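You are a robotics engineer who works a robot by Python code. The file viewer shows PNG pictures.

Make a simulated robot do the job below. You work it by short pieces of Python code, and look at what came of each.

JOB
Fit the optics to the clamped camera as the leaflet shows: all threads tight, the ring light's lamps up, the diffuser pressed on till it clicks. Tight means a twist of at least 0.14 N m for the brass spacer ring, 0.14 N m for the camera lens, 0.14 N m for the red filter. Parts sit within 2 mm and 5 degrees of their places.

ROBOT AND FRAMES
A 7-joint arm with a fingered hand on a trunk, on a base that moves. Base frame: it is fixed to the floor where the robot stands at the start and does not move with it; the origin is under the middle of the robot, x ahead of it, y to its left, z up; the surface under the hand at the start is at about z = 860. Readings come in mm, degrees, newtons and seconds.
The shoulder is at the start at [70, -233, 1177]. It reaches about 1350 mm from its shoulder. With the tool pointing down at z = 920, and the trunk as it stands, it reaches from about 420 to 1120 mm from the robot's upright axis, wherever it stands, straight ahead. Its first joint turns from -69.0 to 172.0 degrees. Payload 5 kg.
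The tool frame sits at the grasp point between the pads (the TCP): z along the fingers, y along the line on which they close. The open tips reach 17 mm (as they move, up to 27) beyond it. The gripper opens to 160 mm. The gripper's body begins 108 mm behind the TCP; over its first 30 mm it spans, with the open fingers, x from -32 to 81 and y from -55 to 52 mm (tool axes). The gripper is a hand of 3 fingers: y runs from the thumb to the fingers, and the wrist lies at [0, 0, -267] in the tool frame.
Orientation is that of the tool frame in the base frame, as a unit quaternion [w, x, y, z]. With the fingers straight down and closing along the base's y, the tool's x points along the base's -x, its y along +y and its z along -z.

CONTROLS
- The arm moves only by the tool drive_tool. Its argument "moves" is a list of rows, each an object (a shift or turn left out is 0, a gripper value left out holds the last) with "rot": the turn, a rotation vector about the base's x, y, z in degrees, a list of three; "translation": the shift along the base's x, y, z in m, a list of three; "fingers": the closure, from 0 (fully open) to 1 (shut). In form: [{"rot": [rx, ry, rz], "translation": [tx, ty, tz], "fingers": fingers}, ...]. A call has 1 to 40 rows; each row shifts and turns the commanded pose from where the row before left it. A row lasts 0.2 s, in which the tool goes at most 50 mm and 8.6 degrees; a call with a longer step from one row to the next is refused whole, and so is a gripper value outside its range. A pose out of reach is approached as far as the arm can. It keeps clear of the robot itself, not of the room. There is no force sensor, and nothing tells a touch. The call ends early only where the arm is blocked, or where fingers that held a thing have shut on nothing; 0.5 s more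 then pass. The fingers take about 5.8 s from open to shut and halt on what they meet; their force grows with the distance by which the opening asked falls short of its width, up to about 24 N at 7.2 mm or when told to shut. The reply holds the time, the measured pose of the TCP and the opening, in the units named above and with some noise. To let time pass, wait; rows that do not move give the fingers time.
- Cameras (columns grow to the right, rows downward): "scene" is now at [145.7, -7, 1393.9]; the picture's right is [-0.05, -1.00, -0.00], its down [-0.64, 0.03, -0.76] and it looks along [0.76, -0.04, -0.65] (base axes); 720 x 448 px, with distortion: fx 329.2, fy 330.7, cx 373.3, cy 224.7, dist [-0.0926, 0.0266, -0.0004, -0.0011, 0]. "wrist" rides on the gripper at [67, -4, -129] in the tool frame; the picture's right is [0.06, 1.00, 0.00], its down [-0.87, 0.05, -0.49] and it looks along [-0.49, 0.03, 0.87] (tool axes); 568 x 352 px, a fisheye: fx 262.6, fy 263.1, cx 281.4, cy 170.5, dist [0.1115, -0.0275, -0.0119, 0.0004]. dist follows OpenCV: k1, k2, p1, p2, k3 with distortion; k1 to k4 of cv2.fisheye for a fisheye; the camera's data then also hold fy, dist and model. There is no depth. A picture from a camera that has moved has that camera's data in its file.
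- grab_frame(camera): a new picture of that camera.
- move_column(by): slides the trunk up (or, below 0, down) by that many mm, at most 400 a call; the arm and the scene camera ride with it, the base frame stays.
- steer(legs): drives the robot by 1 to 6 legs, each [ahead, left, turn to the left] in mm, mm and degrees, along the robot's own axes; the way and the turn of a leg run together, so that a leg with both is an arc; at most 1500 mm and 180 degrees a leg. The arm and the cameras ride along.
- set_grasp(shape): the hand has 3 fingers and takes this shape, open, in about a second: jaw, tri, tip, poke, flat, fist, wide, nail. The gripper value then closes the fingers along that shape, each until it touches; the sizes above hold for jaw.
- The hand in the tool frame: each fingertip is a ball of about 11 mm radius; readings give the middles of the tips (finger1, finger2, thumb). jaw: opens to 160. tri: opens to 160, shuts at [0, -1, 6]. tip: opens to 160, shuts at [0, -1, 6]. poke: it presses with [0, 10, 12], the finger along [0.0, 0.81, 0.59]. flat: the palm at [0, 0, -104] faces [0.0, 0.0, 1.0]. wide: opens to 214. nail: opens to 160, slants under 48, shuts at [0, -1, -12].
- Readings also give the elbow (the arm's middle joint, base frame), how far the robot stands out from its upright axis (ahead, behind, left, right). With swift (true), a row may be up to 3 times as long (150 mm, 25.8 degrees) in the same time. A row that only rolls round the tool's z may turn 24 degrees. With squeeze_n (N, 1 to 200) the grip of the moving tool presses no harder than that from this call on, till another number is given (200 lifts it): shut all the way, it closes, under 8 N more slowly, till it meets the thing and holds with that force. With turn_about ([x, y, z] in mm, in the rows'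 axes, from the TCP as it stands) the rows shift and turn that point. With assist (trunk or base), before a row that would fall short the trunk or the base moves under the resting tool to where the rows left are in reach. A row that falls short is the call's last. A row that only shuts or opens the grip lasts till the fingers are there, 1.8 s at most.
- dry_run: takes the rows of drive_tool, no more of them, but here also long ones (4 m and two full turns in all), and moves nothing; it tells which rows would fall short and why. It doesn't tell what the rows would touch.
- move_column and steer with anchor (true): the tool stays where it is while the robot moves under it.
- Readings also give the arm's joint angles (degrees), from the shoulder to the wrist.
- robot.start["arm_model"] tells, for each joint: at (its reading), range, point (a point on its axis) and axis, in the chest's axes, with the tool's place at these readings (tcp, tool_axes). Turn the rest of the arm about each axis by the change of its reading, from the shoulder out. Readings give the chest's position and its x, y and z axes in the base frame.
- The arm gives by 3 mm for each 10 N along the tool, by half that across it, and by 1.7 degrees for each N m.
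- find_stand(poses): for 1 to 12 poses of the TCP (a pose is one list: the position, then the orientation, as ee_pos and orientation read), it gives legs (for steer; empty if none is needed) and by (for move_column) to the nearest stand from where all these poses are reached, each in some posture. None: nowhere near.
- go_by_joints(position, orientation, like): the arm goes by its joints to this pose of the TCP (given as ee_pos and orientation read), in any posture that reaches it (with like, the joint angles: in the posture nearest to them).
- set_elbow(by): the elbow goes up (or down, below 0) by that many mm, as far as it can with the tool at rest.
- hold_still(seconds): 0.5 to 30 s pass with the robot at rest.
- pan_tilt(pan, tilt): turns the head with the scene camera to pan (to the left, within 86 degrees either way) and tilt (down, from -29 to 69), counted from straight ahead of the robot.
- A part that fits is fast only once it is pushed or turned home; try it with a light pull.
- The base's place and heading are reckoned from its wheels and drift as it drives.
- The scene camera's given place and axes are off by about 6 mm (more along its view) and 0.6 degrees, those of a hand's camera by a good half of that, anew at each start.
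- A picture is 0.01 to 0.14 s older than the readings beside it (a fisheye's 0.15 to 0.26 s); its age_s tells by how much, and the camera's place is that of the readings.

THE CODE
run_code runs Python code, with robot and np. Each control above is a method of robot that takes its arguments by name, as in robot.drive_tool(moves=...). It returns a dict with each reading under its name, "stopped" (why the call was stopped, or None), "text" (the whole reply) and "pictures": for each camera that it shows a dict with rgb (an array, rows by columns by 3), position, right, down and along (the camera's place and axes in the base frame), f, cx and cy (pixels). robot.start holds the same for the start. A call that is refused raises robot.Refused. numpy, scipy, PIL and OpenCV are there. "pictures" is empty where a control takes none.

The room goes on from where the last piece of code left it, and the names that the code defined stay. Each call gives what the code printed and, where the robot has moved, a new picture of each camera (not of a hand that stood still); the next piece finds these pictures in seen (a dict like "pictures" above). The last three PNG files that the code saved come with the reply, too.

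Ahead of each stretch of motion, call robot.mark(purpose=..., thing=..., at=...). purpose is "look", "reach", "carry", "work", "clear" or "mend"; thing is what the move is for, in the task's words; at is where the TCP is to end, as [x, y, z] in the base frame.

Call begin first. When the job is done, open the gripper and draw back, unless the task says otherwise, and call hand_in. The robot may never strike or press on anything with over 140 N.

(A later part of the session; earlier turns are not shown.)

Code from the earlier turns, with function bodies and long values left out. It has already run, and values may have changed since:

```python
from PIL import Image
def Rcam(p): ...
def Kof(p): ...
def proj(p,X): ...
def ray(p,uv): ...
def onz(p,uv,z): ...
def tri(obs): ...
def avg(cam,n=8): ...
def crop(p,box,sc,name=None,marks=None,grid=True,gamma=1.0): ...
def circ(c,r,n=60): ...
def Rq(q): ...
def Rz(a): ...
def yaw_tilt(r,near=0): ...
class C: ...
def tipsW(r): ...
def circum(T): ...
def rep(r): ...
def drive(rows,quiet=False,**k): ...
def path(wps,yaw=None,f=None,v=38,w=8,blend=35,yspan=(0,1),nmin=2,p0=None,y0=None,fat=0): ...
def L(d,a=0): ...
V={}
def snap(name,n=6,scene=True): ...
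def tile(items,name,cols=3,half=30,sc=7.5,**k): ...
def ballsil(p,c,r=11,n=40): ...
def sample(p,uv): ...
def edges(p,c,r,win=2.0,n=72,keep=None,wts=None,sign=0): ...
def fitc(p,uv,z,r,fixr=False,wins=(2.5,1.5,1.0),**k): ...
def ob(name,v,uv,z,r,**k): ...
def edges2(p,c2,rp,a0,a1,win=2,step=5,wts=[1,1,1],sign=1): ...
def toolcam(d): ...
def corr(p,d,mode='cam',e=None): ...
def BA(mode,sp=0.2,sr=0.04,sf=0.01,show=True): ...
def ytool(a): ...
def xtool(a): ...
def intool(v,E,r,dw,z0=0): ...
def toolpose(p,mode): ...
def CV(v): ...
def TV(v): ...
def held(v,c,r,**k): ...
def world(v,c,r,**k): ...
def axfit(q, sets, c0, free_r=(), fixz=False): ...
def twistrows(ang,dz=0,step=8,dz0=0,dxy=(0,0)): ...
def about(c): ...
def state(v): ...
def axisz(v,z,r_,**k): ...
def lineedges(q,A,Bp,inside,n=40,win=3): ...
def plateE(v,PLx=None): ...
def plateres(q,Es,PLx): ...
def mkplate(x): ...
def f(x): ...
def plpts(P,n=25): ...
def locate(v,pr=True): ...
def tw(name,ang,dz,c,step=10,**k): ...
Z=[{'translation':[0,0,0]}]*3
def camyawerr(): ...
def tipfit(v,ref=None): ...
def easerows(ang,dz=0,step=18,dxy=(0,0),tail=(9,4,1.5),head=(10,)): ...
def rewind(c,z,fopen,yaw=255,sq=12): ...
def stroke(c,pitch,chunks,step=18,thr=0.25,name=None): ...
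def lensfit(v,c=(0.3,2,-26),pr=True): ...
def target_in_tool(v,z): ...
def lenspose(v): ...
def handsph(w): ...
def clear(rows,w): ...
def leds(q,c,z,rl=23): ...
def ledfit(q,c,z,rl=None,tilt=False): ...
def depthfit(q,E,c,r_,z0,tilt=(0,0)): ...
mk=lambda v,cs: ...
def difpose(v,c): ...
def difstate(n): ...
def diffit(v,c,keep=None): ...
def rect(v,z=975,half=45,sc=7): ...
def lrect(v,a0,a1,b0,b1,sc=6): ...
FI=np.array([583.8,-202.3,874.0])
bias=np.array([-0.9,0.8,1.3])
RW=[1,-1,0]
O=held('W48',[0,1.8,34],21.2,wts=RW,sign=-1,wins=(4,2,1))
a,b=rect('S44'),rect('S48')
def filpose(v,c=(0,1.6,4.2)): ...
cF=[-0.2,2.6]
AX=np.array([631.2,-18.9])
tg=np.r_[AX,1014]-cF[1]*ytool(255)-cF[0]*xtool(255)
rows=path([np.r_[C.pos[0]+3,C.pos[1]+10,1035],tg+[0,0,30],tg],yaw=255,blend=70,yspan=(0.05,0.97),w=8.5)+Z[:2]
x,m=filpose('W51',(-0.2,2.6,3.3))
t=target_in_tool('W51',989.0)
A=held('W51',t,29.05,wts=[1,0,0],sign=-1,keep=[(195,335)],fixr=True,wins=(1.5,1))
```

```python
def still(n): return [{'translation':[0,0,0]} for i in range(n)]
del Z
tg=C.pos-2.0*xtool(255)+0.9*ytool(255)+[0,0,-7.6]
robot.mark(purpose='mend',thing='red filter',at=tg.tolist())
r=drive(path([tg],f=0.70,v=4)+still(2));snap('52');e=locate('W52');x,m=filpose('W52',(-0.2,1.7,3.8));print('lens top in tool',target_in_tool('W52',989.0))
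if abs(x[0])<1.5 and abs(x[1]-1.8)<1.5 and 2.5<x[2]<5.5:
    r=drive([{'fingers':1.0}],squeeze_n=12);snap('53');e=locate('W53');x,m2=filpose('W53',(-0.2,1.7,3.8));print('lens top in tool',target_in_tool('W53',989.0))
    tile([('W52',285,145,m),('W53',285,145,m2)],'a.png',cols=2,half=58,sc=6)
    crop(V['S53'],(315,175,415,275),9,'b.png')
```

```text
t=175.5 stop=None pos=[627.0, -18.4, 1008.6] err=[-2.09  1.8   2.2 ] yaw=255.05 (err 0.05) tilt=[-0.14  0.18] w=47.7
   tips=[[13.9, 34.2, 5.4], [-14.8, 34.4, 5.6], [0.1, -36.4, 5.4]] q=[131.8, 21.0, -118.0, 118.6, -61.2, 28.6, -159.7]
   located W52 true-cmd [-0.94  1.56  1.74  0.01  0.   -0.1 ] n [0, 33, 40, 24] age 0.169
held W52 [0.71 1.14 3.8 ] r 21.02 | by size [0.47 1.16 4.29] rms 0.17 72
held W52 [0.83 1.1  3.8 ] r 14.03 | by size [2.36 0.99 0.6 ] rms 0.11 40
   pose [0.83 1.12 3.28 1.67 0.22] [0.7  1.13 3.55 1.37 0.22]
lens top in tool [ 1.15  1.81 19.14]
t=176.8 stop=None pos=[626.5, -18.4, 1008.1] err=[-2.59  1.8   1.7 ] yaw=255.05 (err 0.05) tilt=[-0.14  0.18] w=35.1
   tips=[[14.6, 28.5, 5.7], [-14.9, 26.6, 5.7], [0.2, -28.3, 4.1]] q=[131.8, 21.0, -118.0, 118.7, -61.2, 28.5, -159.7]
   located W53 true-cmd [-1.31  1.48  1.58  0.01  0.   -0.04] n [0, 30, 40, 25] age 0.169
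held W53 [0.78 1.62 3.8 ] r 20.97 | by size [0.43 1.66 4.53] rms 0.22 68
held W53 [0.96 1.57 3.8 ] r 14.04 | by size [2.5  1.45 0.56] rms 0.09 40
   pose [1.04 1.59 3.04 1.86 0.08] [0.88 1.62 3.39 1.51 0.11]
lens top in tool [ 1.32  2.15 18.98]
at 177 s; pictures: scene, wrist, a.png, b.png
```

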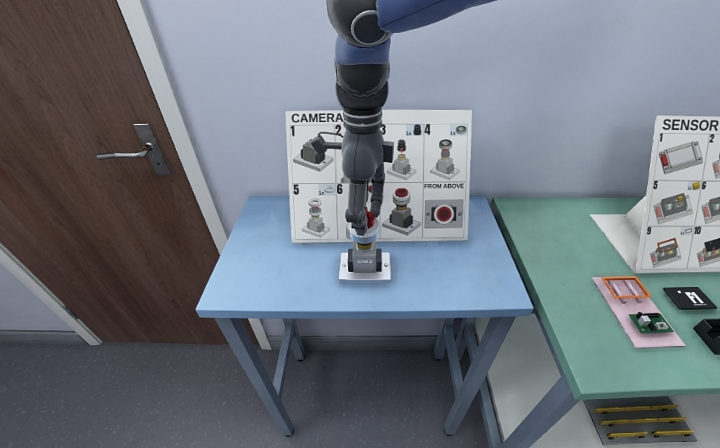

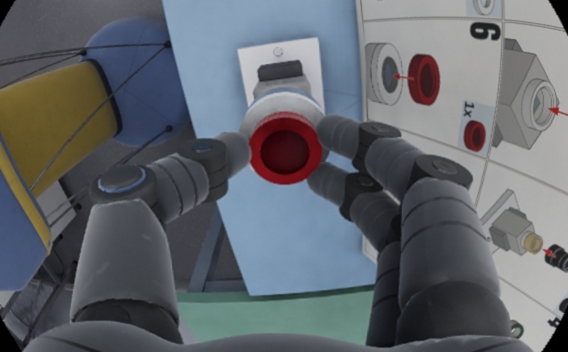

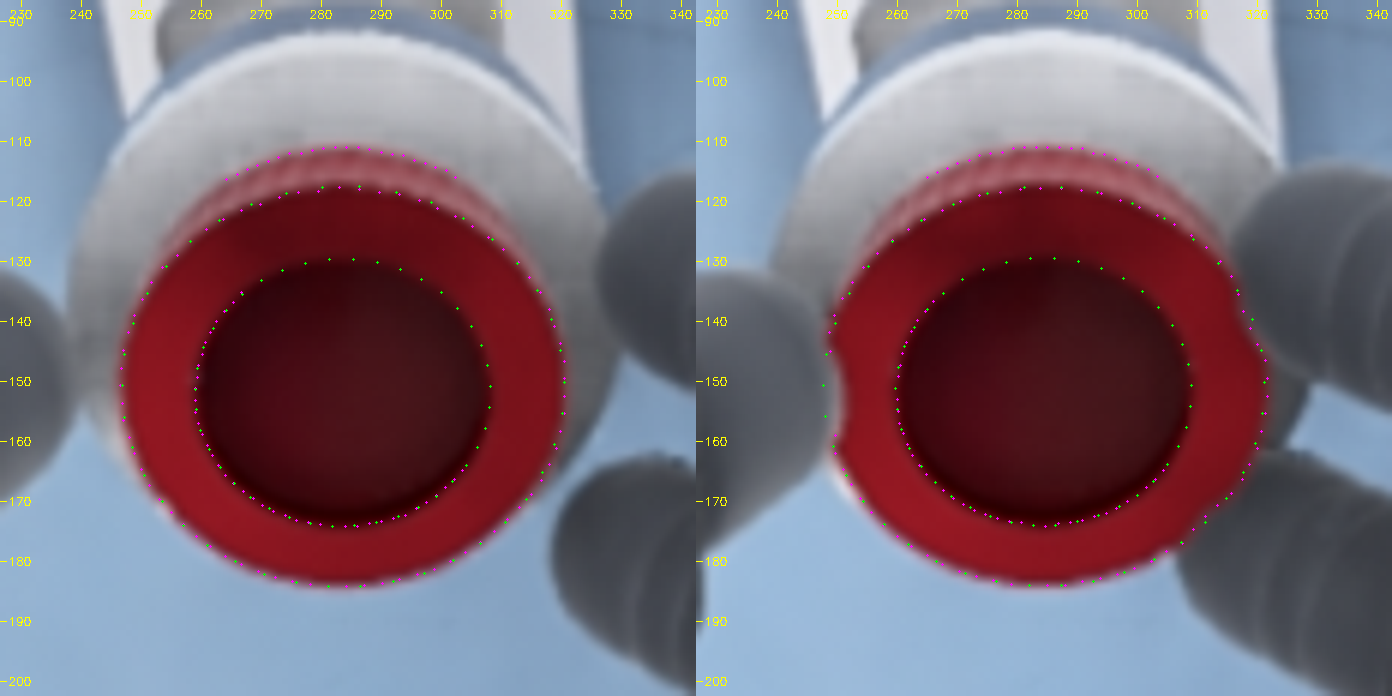

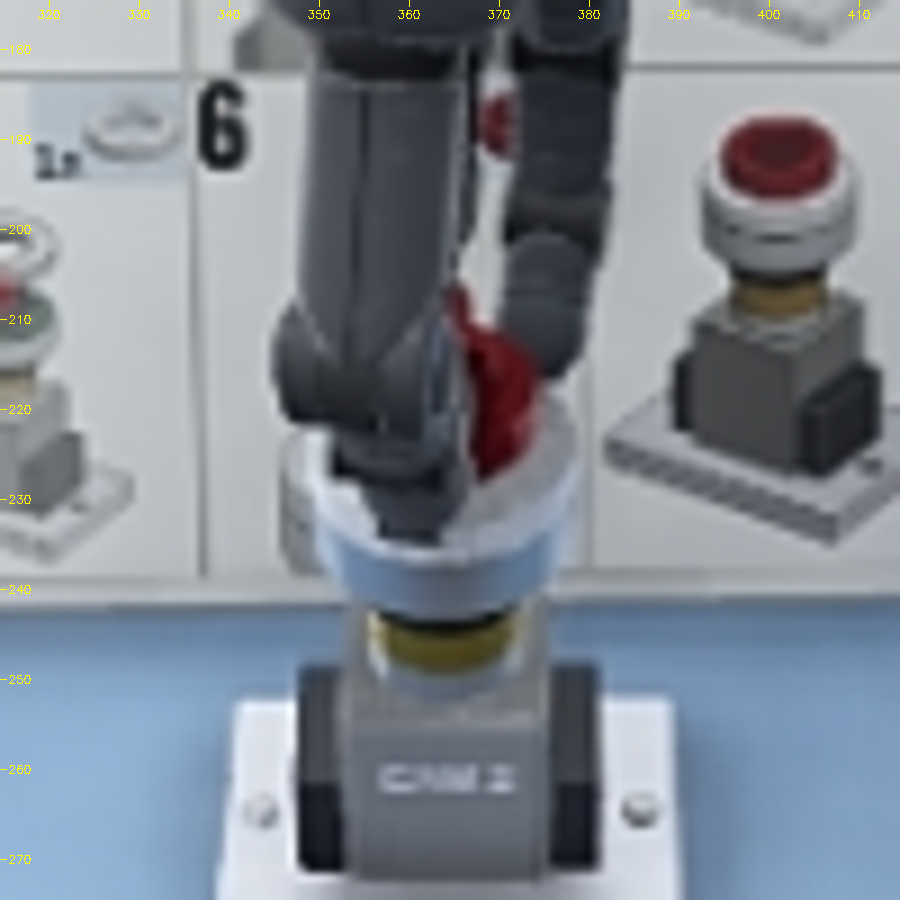

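```python
cF=[0.6,1.7]
robot.mark(purpose='work',thing='red filter',at=[630,-18,1005])
rows=easerows(-320,-0.6,16,head=(5,10));rows[0]['translation'][2]-=0.0012
r=drive(rows+still(2),turn_about=about(cF));print('LAG',camyawerr());snap('54');e=locate('W54');x,m=filpose('W54',(0.3,1.7,3.8));print('lens top in tool',target_in_tool('W54',989.0))
def filz(v,keep): return axisz(v,1003,21.2,wts=RW,sign=-1,keep=keep,fixr=True,wins=(1.5,1))
tile([('W53',285,145),('W54',285,145,m)],'a.png',cols=2,half=58,sc=6)
a,b=rect('S51',990),rect('S54',990);Image.fromarray(np.hstack([a,b]).astype(np.uint8)).save('c.png')
```

```text
t=182.1 stop=None pos=[626.8, -20.0, 1008.1] err=[-2.8   1.32  3.5 ] yaw=-65.35 (err -0.35) tilt=[-0.1   0.06] w=32.2
   tips=[[14.6, 28.5, 5.7], [-15.2, 26.0, 5.9], [0.3, -28.2, 5.1]] q=[125.0, 23.5, -109.3, 118.0, -70.9, 25.9, 158.8]
LAG -0.1887838508712889
   located W54 true-cmd [-0.85  1.29  1.84 -0.    0.01 -0.38] n [8, 17, 40, 40] age 0.168
held W54 [0.77 2.11 3.8 ] r 21.22 | by size [1.14 2.08 3.03] rms 0.11 62
held W54 [0.94 1.95 3.8 ] r 13.99 | by size [2.27 1.84 1.  ] rms 0.11 40
   pose [1.32 2.04 2.59 0.6  0.22] [ 1.04  2.06  3.22 -0.1   0.31]
lens top in tool [ 1.24  2.17 17.44]
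at 182 s; pictures: scene, wrist, a.png, c.png
```

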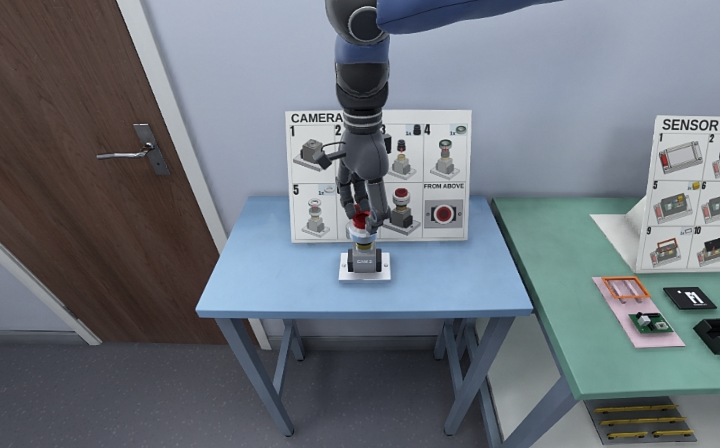

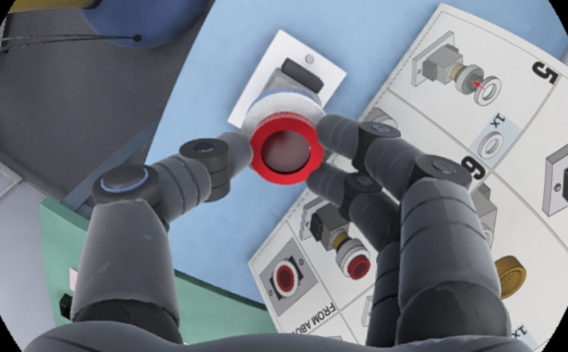

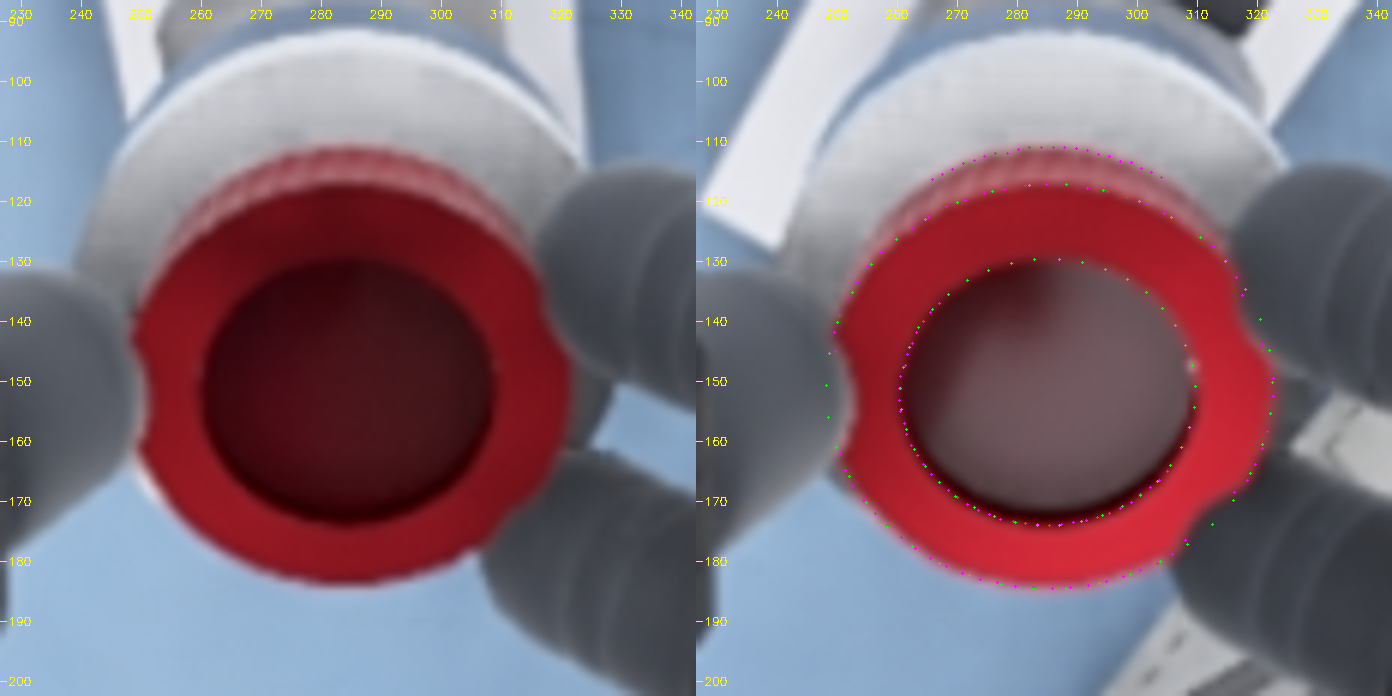

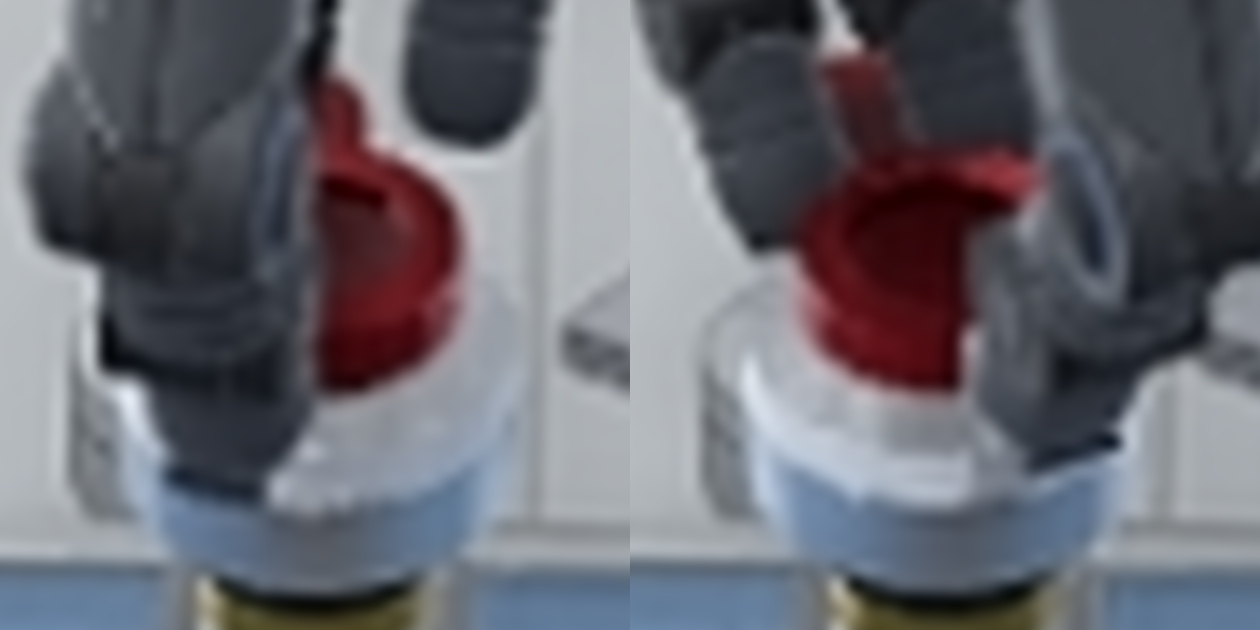

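```python
def filter_regrip(n,sq=12,zt=17.7,yaw=255):
    global AX
    AX=(C.pos+np.array(about(cF)))[:2]
    rows=[{'fingers':0.70}]+easerows(yaw-C.yaw,0.4,21,tail=(11,4),head=(12,))+still(2)
    r=drive(rows,turn_about=about(cF));snap(n+'a',4,False);locate('W'+n+'a');x,m=filpose('W'+n+'a',(0.3,1.7,4.5));t=target_in_tool('W'+n+'a',989.0);print('lens top in tool',t)
    d=(t[0]-0.4-0.2)*xtool(C.yaw)+(t[1]-0.4-1.7)*ytool(C.yaw)+[0,0,zt-t[2]];print('corr',d)
    rows=([{'translation':(d/1000).tolist(),'fingers':0.73}] if np.linalg.norm(d)>0.5 else [])+[{'fingers':1.0}]
    r=drive(rows,squeeze_n=sq);snap(n+'b',4,False);locate('W'+n+'b');x,m=filpose('W'+n+'b',(0.3,1.7,4.5));print('lens top in tool',target_in_tool('W'+n+'b',989.0))
def filter_turn(n,a,dz,step=18):
    r=drive(easerows(-a,dz,step),turn_about=about(cF));y=yaw_tilt(r,C.yaw)[0]-C.yaw;y2=camyawerr();print('   LAG',round(y,2),round(y2,2))
    snap(n,4);x,m=filpose('W'+n,(0.3,1.7,4.5));return (y+y2)/2
cF=[0.3,1.7]
robot.mark(purpose='work',thing='red filter',at=[630,-18,1005])
filter_regrip('55')
filter_turn('56',320,-0.5)
tile([('W55b',285,145),('W56',285,145)],'a.png',cols=2,half=58,sc=6)
a,b=rect('S54',990),rect('S56',990);Image.fromarray(np.hstack([b,np.clip(128+2*(b-a),0,255)]).astype(np.uint8)).save('c.png')
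```

```text
t=187.2 stop=None pos=[627.4, -18.1, 1008.5] err=[-1.9   2.08  3.5 ] yaw=254.79 (err -0.21) tilt=[0.02 0.16] w=49.1
   tips=[[15.5, 34.0, 6.0], [-14.8, 34.9, 5.3], [0.6, -35.6, 3.5]] q=[142.3, 14.2, -132.5, 119.6, -43.5, 32.0, -155.4]
   located W55a true-cmd [-0.53  1.74  3.09  0.01  0.   -0.29] n [0, 32, 40, 24] age 0.184
held W55a [0.23 1.24 4.5 ] r 20.99 | by size [-0.13  1.26  5.24] rms 0.2 72
held W55a [0.35 1.2  4.5 ] r 14.0 | by size [1.76 1.1  1.55] rms 0.11 40
   pose [ 0.17  1.24  4.37  1.55 -0.11] [ 0.03  1.26  4.65  1.24 -0.13]
lens top in tool [ 0.8   1.27 19.09]
corr [-0.75  0.41 -1.39]
t=192.4 stop=None pos=[625.5, -17.0, 1007.1] err=[-3.04  2.77  3.49] yaw=254.73 (err -0.27) tilt=[ 0.32 -0.04] w=35.8
   tips=[[15.3, 29.0, 6.9], [-15.4, 28.4, 6.6], [0.7, -28.4, 4.5]] q=[142.3, 14.1, -132.4, 119.8, -43.5, 31.5, -155.0]
   located W55b true-cmd [ 1.09  1.75  2.33  0.01 -0.   -0.49] n [0, 30, 40, 24] age 0.16
held W55b [-1.32  1.54  4.5 ] r 21.29 | by size [-0.79  1.49  3.41] rms 0.22 67
held W55b [-1.25  1.26  4.5 ] r 14.13 | by size [0.78 1.11 0.37] rms 0.09 40
   pose [-0.27  1.42  2.05  2.2  -0.76] [-0.51  1.5   2.56  1.74 -1.05]
lens top in tool [ 0.17  0.54 16.95]
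t=197.8 stop=None pos=[626.7, -17.6, 1005.9] err=[-2.15  3.31  2.79] yaw=-65.00 (err 0.00) tilt=[0.09 0.35] w=35.8
   tips=[[15.3, 29.0, 6.9], [-14.9, 29.5, 5.6], [0.7, -28.4, 4.5]] q=[124.3, 23.7, -108.3, 118.2, -71.6, 25.3, 158.5]
   LAG 0.0 0.24
held W56 [-1.74  1.61  4.5 ] r 21.44 | by size [-0.66  1.52  2.33] rms 0.1 67
held W56 [-1.59  1.35  4.5 ] r 14.1 | by size [0.32 1.21 0.63] rms 0.09 40
   pose [-0.41  1.46  1.71  0.87  0.2 ] [-0.69  1.51  2.31  0.17  0.06]
at 199 s; pictures: scene, wrist, a.png, c.png
```

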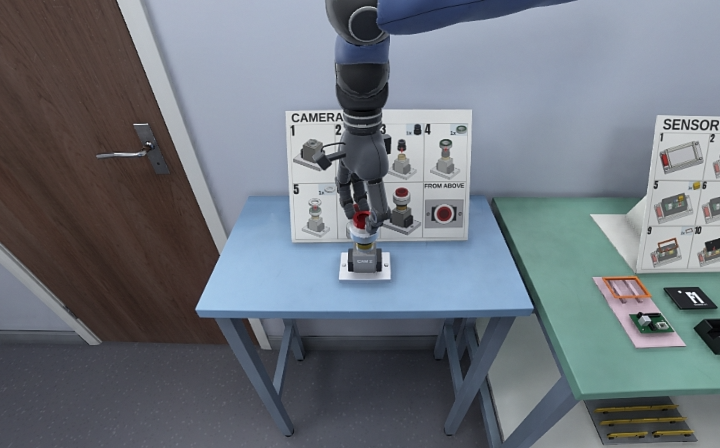

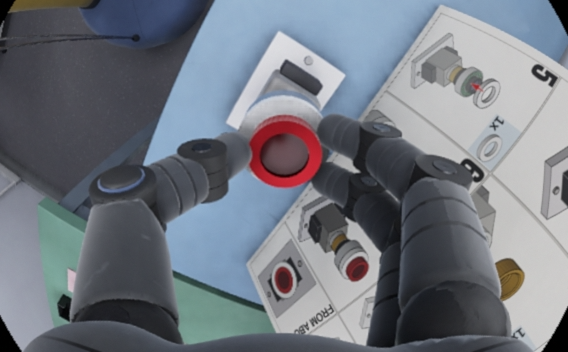

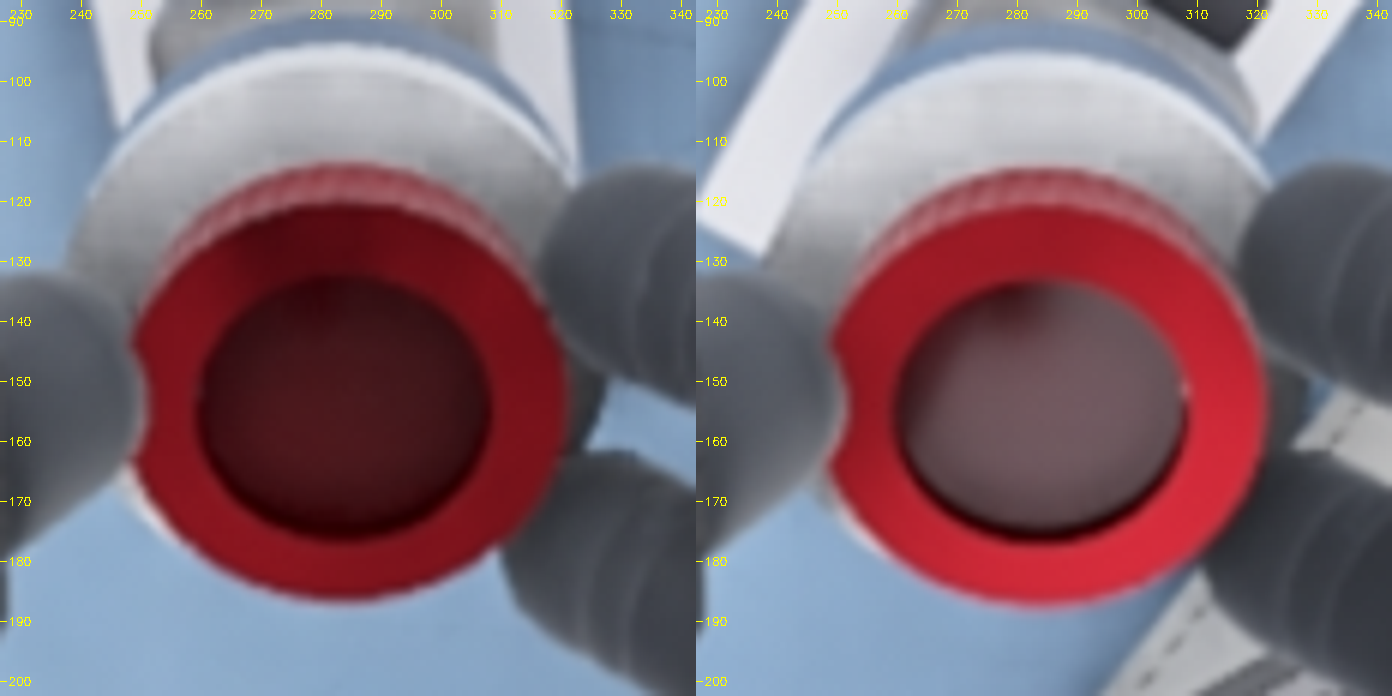

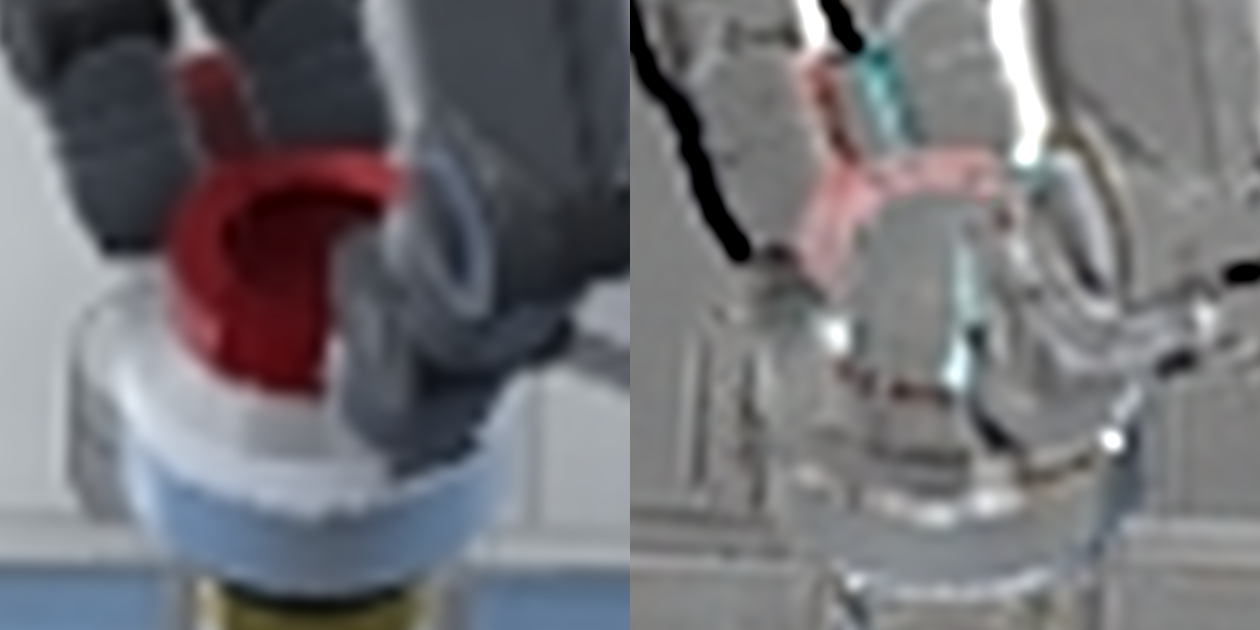

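```python
e=locate('W56');print(target_in_tool('W56',989.0))
def filter_regrip(n,sq=12,dz=0.3,yaw=255,dxy=(0,0)):
    rows=[{'fingers':0.70}]+easerows(yaw-C.yaw,dz,21,dxy=dxy,tail=(11,4),head=(12,))+[{'fingers':1.0}]
    r=drive(rows,turn_about=about(cF),squeeze_n=sq);snap(n,4,False);locate('W'+n);x,m=filpose('W'+n,(0.3,1.7,4.5));print('lens top in tool',target_in_tool('W'+n,989.0))
robot.mark(purpose='work',thing='red filter',at=[630,-18,1005])
filter_regrip('57',14,dz=1.0)
l=filter_turn('58',245,-0.3)
print(filz('S58',[(10,170)])['P'])
tile([('W57',285,145),('W58',285,145)],'a.png',cols=2,half=58,sc=6)
b=rect('S58',990);Image.fromarray(b.astype(np.uint8)).save('c.png')
```

```text
located W56 true-cmd [ 0.21  2.82  2.04  0.02 -0.01 -0.05] n [7, 18, 5, 40] age 0.179
[-0.4   1.07 16.15]
t=204.8 stop=None pos=[624.1, -18.6, 1007.9] err=[-4.44  1.17  3.79] yaw=254.89 (err -0.11) tilt=[0.09 0.07] w=34.3
   tips=[[15.4, 28.7, 6.2], [-14.5, 26.1, 6.4], [0.1, -27.3, 3.7]] q=[141.2, 15.1, -130.8, 119.7, -45.8, 31.7, -155.8]
   located W57 true-cmd [-1.27  0.79  3.04  0.    0.   -0.25] n [0, 30, 40, 24] age 0.158
held W57 [0.77 2.5  4.5 ] r 20.99 | by size [0.45 2.53 5.17] rms 0.15 60
held W57 [0.96 2.39 4.5 ] r 14.07 | by size [2.64 2.23 0.96] rms 0.11 40
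   pose [ 0.79  2.5   4.34  1.07 -0.11] [ 0.77  2.49  4.37  1.04 -0.14]
lens top in tool [ 1.71  2.57 18.15]
t=208.5 stop=None pos=[628.7, -20.0, 1008.3] err=[-2.15  1.54  4.49] yaw=9.87 (err -0.13) tilt=[0.11 0.01] w=33.4
   tips=[[14.8, 27.5, 5.8], [-14.5, 26.1, 6.4], [0.1, -27.3, 3.7]] q=[126.2, 23.0, -110.9, 118.0, -69.3, 26.1, 83.8]
   LAG -0.13 -0.06
held W58 [0.04 2.02 4.5 ] r 21.12 | by size [0.1  2.01 4.38] rms 0.18 59
held W58 [0.1  1.96 4.5 ] r 13.87 | by size [0.95 1.89 2.74] rms 0.11 40
   pose [0.43 1.93 3.54 1.07 0.61] [0.2  1.96 4.05 0.53 0.66]
axis height S58 [ 629.89  -18.12 1001.47] r 21.2 0.16
[ 629.89  -18.12 1001.47]
at 208 s; pictures: scene, wrist, a.png, c.png
```

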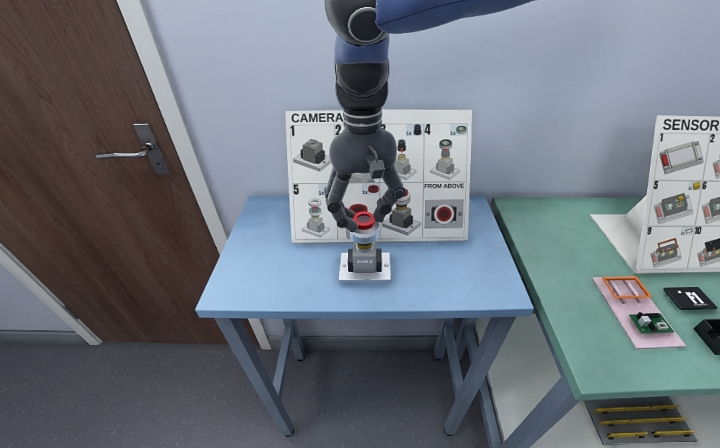

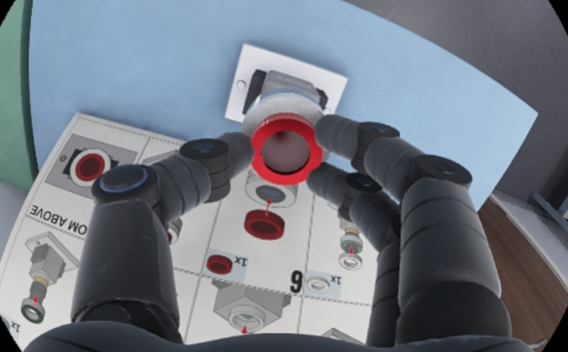

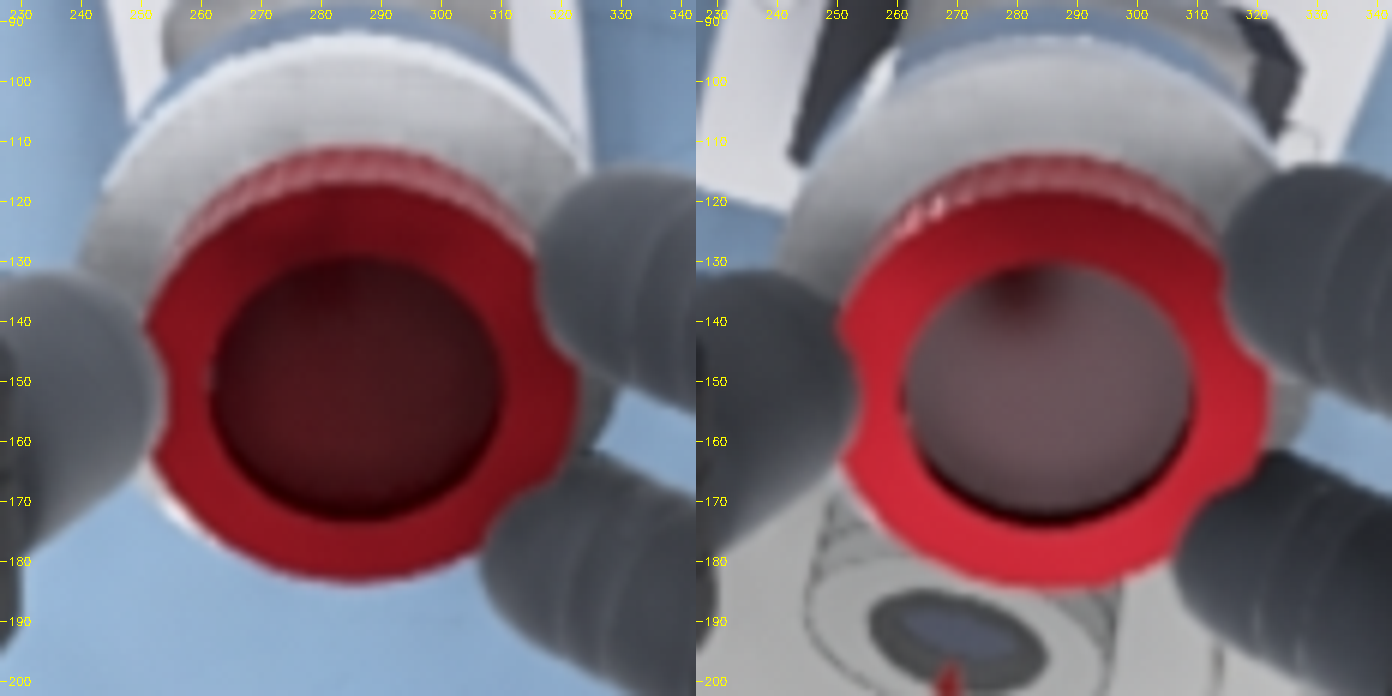

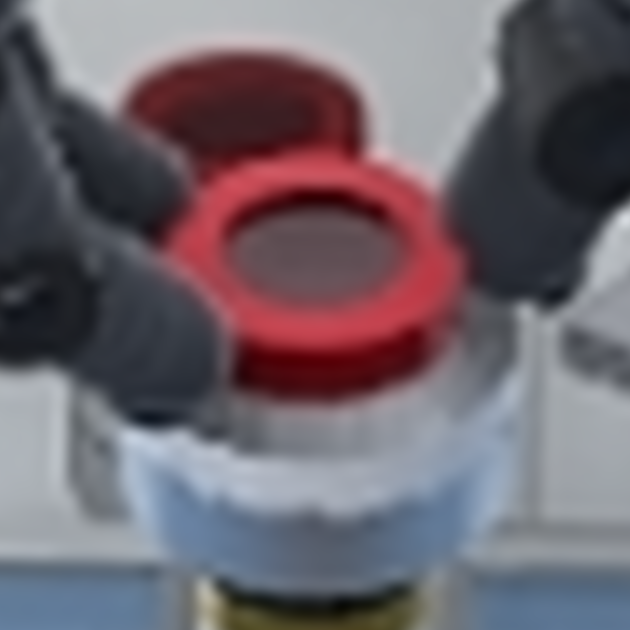

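```python
robot.mark(purpose='work',thing='red filter',at=[630,-18,1005])
l=filter_turn('59',75,-0.15);vs=['59']
if l<0.35:
    filter_regrip('60',15,dz=-0.8,yaw=225);vs.append('60')
    for i,a in enumerate([100,55,60,75]):
        l=filter_turn('61%d'%i,a,-0.1);vs.append('61%d'%i)
        if l>0.5: break
tile([('W'+v,285,145) for v in vs],'a.png',cols=3,half=56,sc=4)
```

```text
t=210.1 stop=None pos=[625.4, -19.7, 1008.0] err=[-3.45  1.21  4.34] yaw=-65.25 (err -0.25) tilt=[ 0.29 -0.19] w=33.6
   tips=[[14.9, 28.3, 6.2], [-15.0, 27.0, 6.1], [0.1, -27.3, 3.7]] q=[125.1, 23.3, -109.2, 118.4, -70.9, 25.5, 159.1]
   LAG -0.25 -0.19
held W59 [0.28 2.48 4.5 ] r 21.17 | by size [0.49 2.46 4.07] rms 0.13 58
held W59 [0.45 2.32 4.5 ] r 13.94 | by size [1.58 2.22 2.12] rms 0.11 40
   pose [0.84 2.42 3.21 1.06 0.07] [0.44 2.45 4.11 0.12 0.12]
t=216.0 stop=None pos=[625.9, -15.8, 1006.3] err=[-2.95  3.13  3.44] yaw=225.03 (err 0.03) tilt=[ 0.15 -0.06] w=37.3
   tips=[[14.7, 29.7, 5.9], [-14.3, 29.5, 6.0], [0.2, -27.8, 3.5]] q=[138.9, 16.4, -127.7, 119.4, -49.8, 30.7, -126.7]
   located W60 true-cmd [-0.73  1.34  1.66  0.01  0.   -0.13] n [0, 40, 40, 15] age 0.163
held W60 [-0.3   2.09  4.5 ] r 21.33 | by size [0.4  2.02 3.03] rms 0.2 68
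held W60 [-0.31  2.06  4.5 ] r 14.01 | by size [1.17 1.93 1.45] rms 0.11 40
   pose [0.77 1.92 2.1  1.4  0.3 ] [0.36 2.   2.97 0.37 0.39]
lens top in tool [ 1.19  1.76 15.52]
t=218.1 stop=None pos=[627.8, -14.0, 1006.6] err=[-3.68  4.7   3.84] yaw=125.13 (err 0.13) tilt=[-0.36  0.06] w=36.4
   tips=[[15.2, 29.1, 5.7], [-14.6, 29.1, 6.6], [0.0, -29.6, 4.9]] q=[132.3, 20.3, -119.0, 118.3, -60.1, 28.9, -29.6]
   LAG 0.13 0.22
held W610 [0.07 0.92 4.5 ] r 21.31 | by size [0.73 0.87 3.15] rms 0.13 68
held W610 [0.13 0.8  4.5 ] r 13.98 | by size [1.45 0.72 1.76] rms 0.09 40
   pose [ 1.09  0.83  2.28  1.33 -0.19] [ 0.59  0.9   3.38 -0.03 -0.41]
t=219.6 stop=None pos=[630.4, -14.6, 1007.2] err=[-1.56  5.62  4.54] yaw=70.62 (err 0.62) tilt=[-0.11  0.35] w=35.3
   tips=[[14.7, 30.3, 7.3], [-15.4, 27.8, 5.1], [0.1, -27.9, 4.5]] q=[129.1, 21.9, -114.8, 118.1, -64.7, 27.4, 23.9]
   LAG 0.62 0.72
held W611 [1.92 0.89 4.5 ] r 21.31 | by size [2.56 0.84 3.15] rms 0.2 67
held W611 [1.82 0.69 4.5 ] r 13.94 | by size [2.93 0.61 2.14] rms 0.1 40
   pose [2.98 0.75 2.04 1.64 0.17] [2.48 0.85 3.17 0.25 0.05]
at 220 s; pictures: scene, wrist, a.png
```

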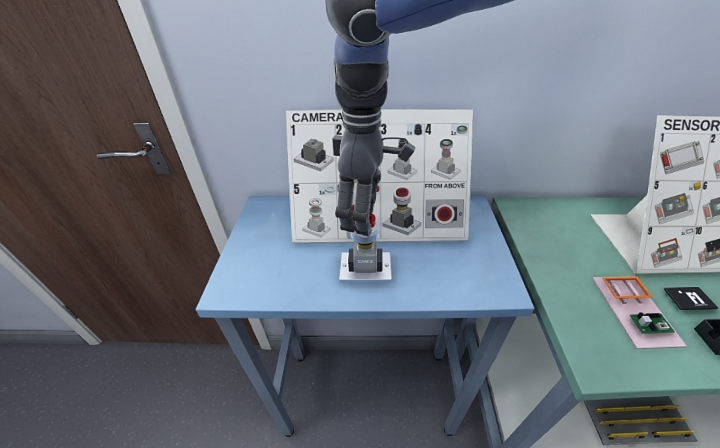

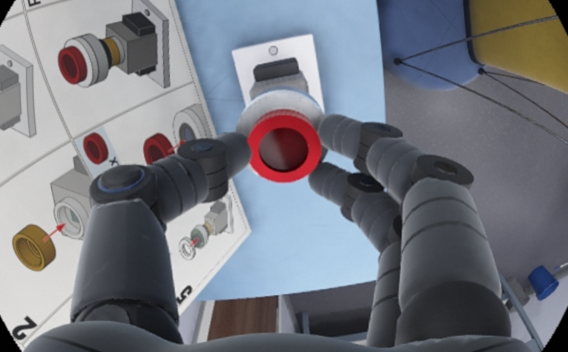

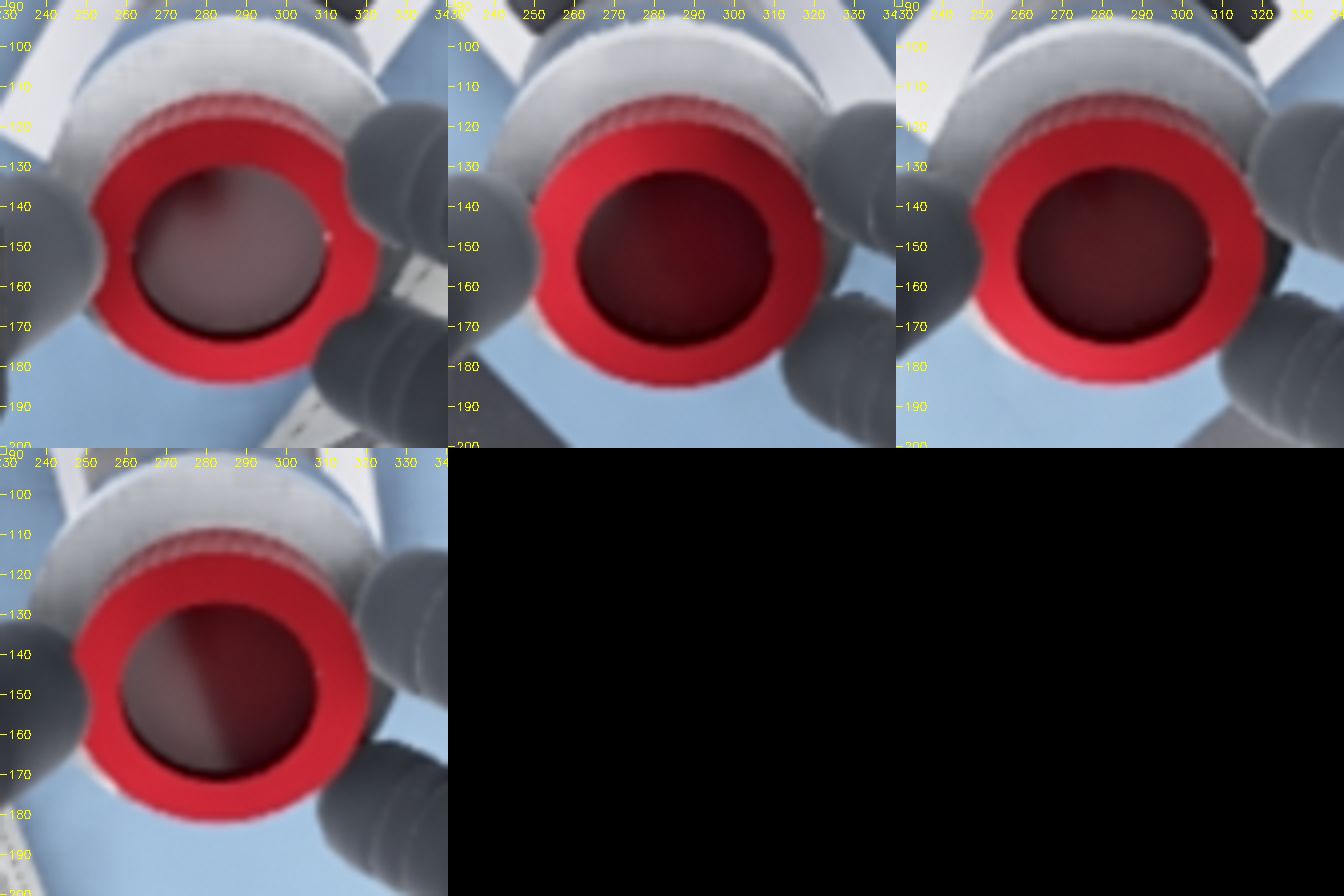

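```python
robot.mark(purpose='work',thing='red filter',at=C.pos.tolist())
rows=[{'fingers':1.0}]+[{'rot':[0,0,-a]} for a in(3,3,2,1)]
r=drive(rows,turn_about=about(cF),squeeze_n=19);print('LAG',camyawerr());snap('62');state('W62');locate('W62');filpose('W62',(1,1.3,3.3));print(target_in_tool('W62',989.0))
tile([('W611',285,145),('W62',285,145)],'a.png',cols=2,half=58,sc=6)
```

```text
t=220.8 stop=None pos=[630.3, -17.0, 1006.1] err=[-1.59  3.48  3.44] yaw=61.08 (err 0.08) tilt=[-0.23  0.39] w=34.8
   tips=[[15.0, 28.6, 6.7], [-15.6, 28.3, 4.9], [0.1, -27.9, 4.5]] q=[128.8, 22.2, -114.5, 118.1, -65.1, 27.4, 33.2]
LAG 0.2519210748471892
   cmd [ 631.89  -20.48 1002.66] 61.0 cam-err [-2.75  3.1   3.55] cam yaw err 0.26 tilt [-0.38  0.46]
   located W62 true-cmd [-1.88  2.66  1.82  0.01  0.01  0.09] n [20, 18, 0, 32] age 0.156
held W62 [-0.43  0.88  3.3 ] r 21.11 | by size [-0.4   0.87  3.25] rms 0.21 67
held W62 [-0.45  0.67  3.3 ] r 13.77 | by size [-0.1   0.64  2.59] rms 0.13 40
   pose [ 0.08  0.78  2.08  1.59 -0.15] [-0.5   0.89  3.35  0.14 -0.17]
[ 0.06 -0.25 15.48]
at 222 s; pictures: scene, wrist, a.png
```

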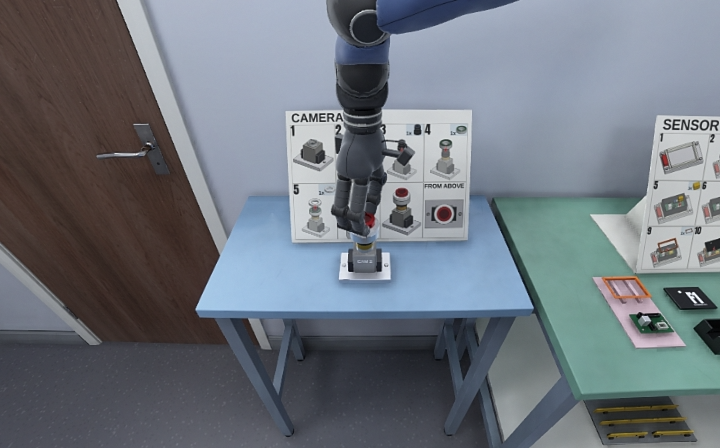

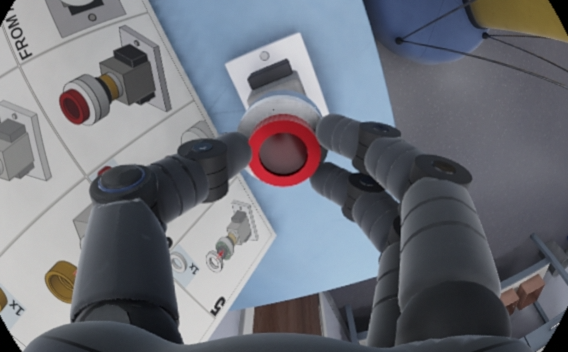

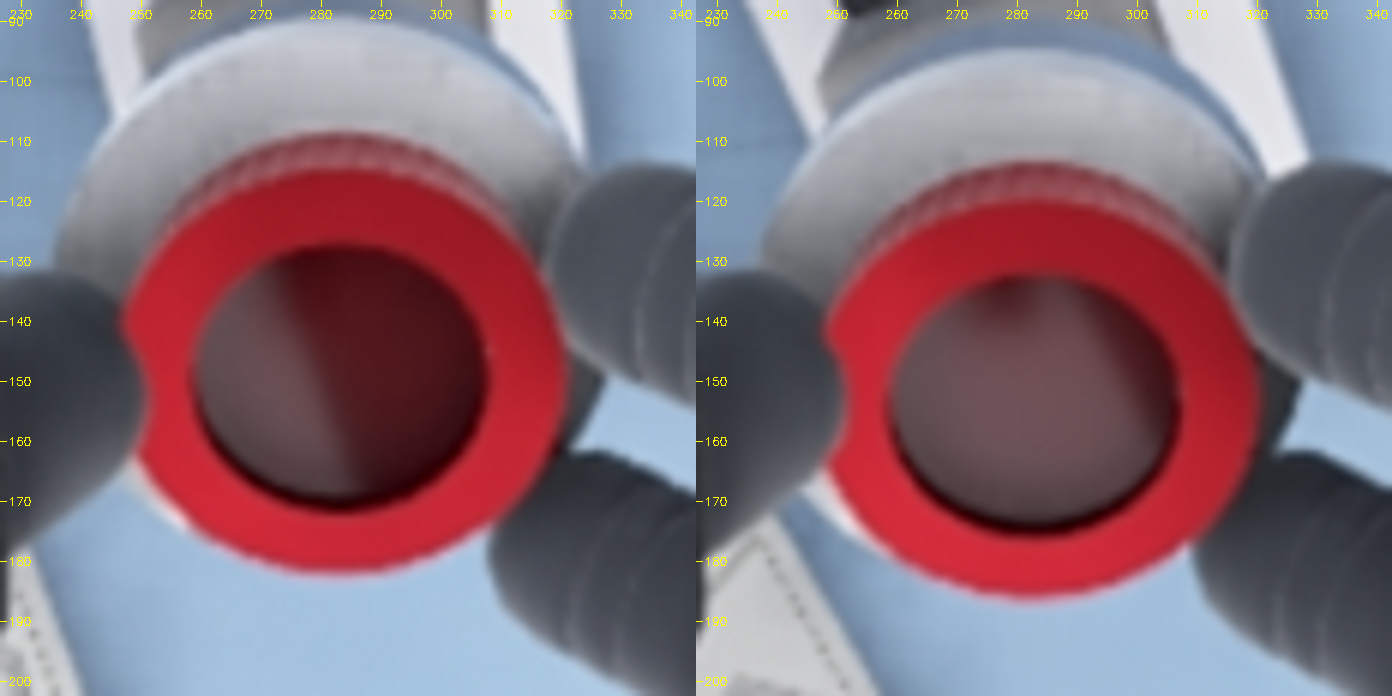

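```python
robot.mark(purpose='work',thing='red filter',at=(C.pos+[0,0,1.5]).tolist())
d=-0.5*xtool(C.yaw)-1.2*ytool(C.yaw)+[0,0,1.6]
r=drive([{'fingers':0.72},{'translation':(d/1000).tolist()},{'fingers':1.0}],squeeze_n=16);snap('63');state('W63');locate('W63');filpose('W63',(0.3,1.5,4.5));print(target_in_tool('W63',989.0))
r=drive([{'rot':[0,0,-a]} for a in(3,6,6,6,4,2.5,1.5,1)],turn_about=about(cF));print('LAG',camyawerr());snap('64');state('W64');locate('W64');filpose('W64',(0.3,1.5,4.5));print(target_in_tool('W64',989.0))
tile([('W63',285,145),('W64',285,145)],'a.png',cols=2,half=58,sc=6)
```

```text
t=224.4 stop=None pos=[630.4, -18.6, 1007.5] err=[-2.79  2.03  3.24] yaw=61.18 (err 0.18) tilt=[-0.02  0.26] w=32.9
   tips=[[15.8, 25.9, 6.8], [-14.4, 25.9, 6.6], [0.8, -27.0, 3.6]] q=[128.9, 22.0, -114.5, 118.1, -65.3, 27.3, 33.2]
   cmd [ 633.19  -20.63 1004.26] 61.0 cam-err [-3.06  2.98  3.52] cam yaw err 0.2 tilt [-0.02  0.19]
   located W63 true-cmd [-1.78  1.79  1.04  0.01  0.01  0.22] n [40, 19, 0, 32] age 0.169
held W63 [-0.9  1.8  4.5] r 21.05 | by size [-1.03  1.81  4.77] rms 0.11 59
held W63 [-0.92  1.73  4.5 ] r 13.82 | by size [-0.33  1.68  3.3 ] rms 0.09 40
   pose [-0.5   1.76  3.53  1.42  0.15] [-0.99  1.82  4.64  0.27  0.07]
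[-0.15  1.46 16.31]
t=226.3 stop=None pos=[626.4, -21.0, 1007.6] err=[-6.29  0.37  3.34] yaw=31.94 (err 0.94) tilt=[-0.47 -0.02] w=31.9
   tips=[[15.5, 23.1, 6.5], [-15.2, 28.8, 7.4], [0.8, -27.0, 3.6]] q=[127.1, 22.8, -112.2, 118.0, -68.1, 27.1, 61.7]
LAG 1.0948523544799116
   cmd [ 632.69  -21.37 1004.26] 31.0 cam-err [-5.59 -0.78  4.16] cam yaw err 1.09 tilt [-0.46  0.08]
   located W64 true-cmd [-0.83 -0.83  2.8  -0.    0.    2.13] n [39, 1, 7, 0] age 0.179
held W64 [-1.35  1.77  4.5 ] r 21.22 | by size [-0.96  1.72  3.63] rms 0.27 34
held W64 [-5.72  9.78  4.5 ] r 21.26 | by size [ 19.7    5.02 -43.98] rms 0.16 14
   pose [-2.07  1.83  5.34 -6.4  -0.98] [-0.87  1.74  3.3  -0.56 -1.34]
[-0.91  4.42 18.06]
at 226 s; pictures: scene, wrist, a.png
```

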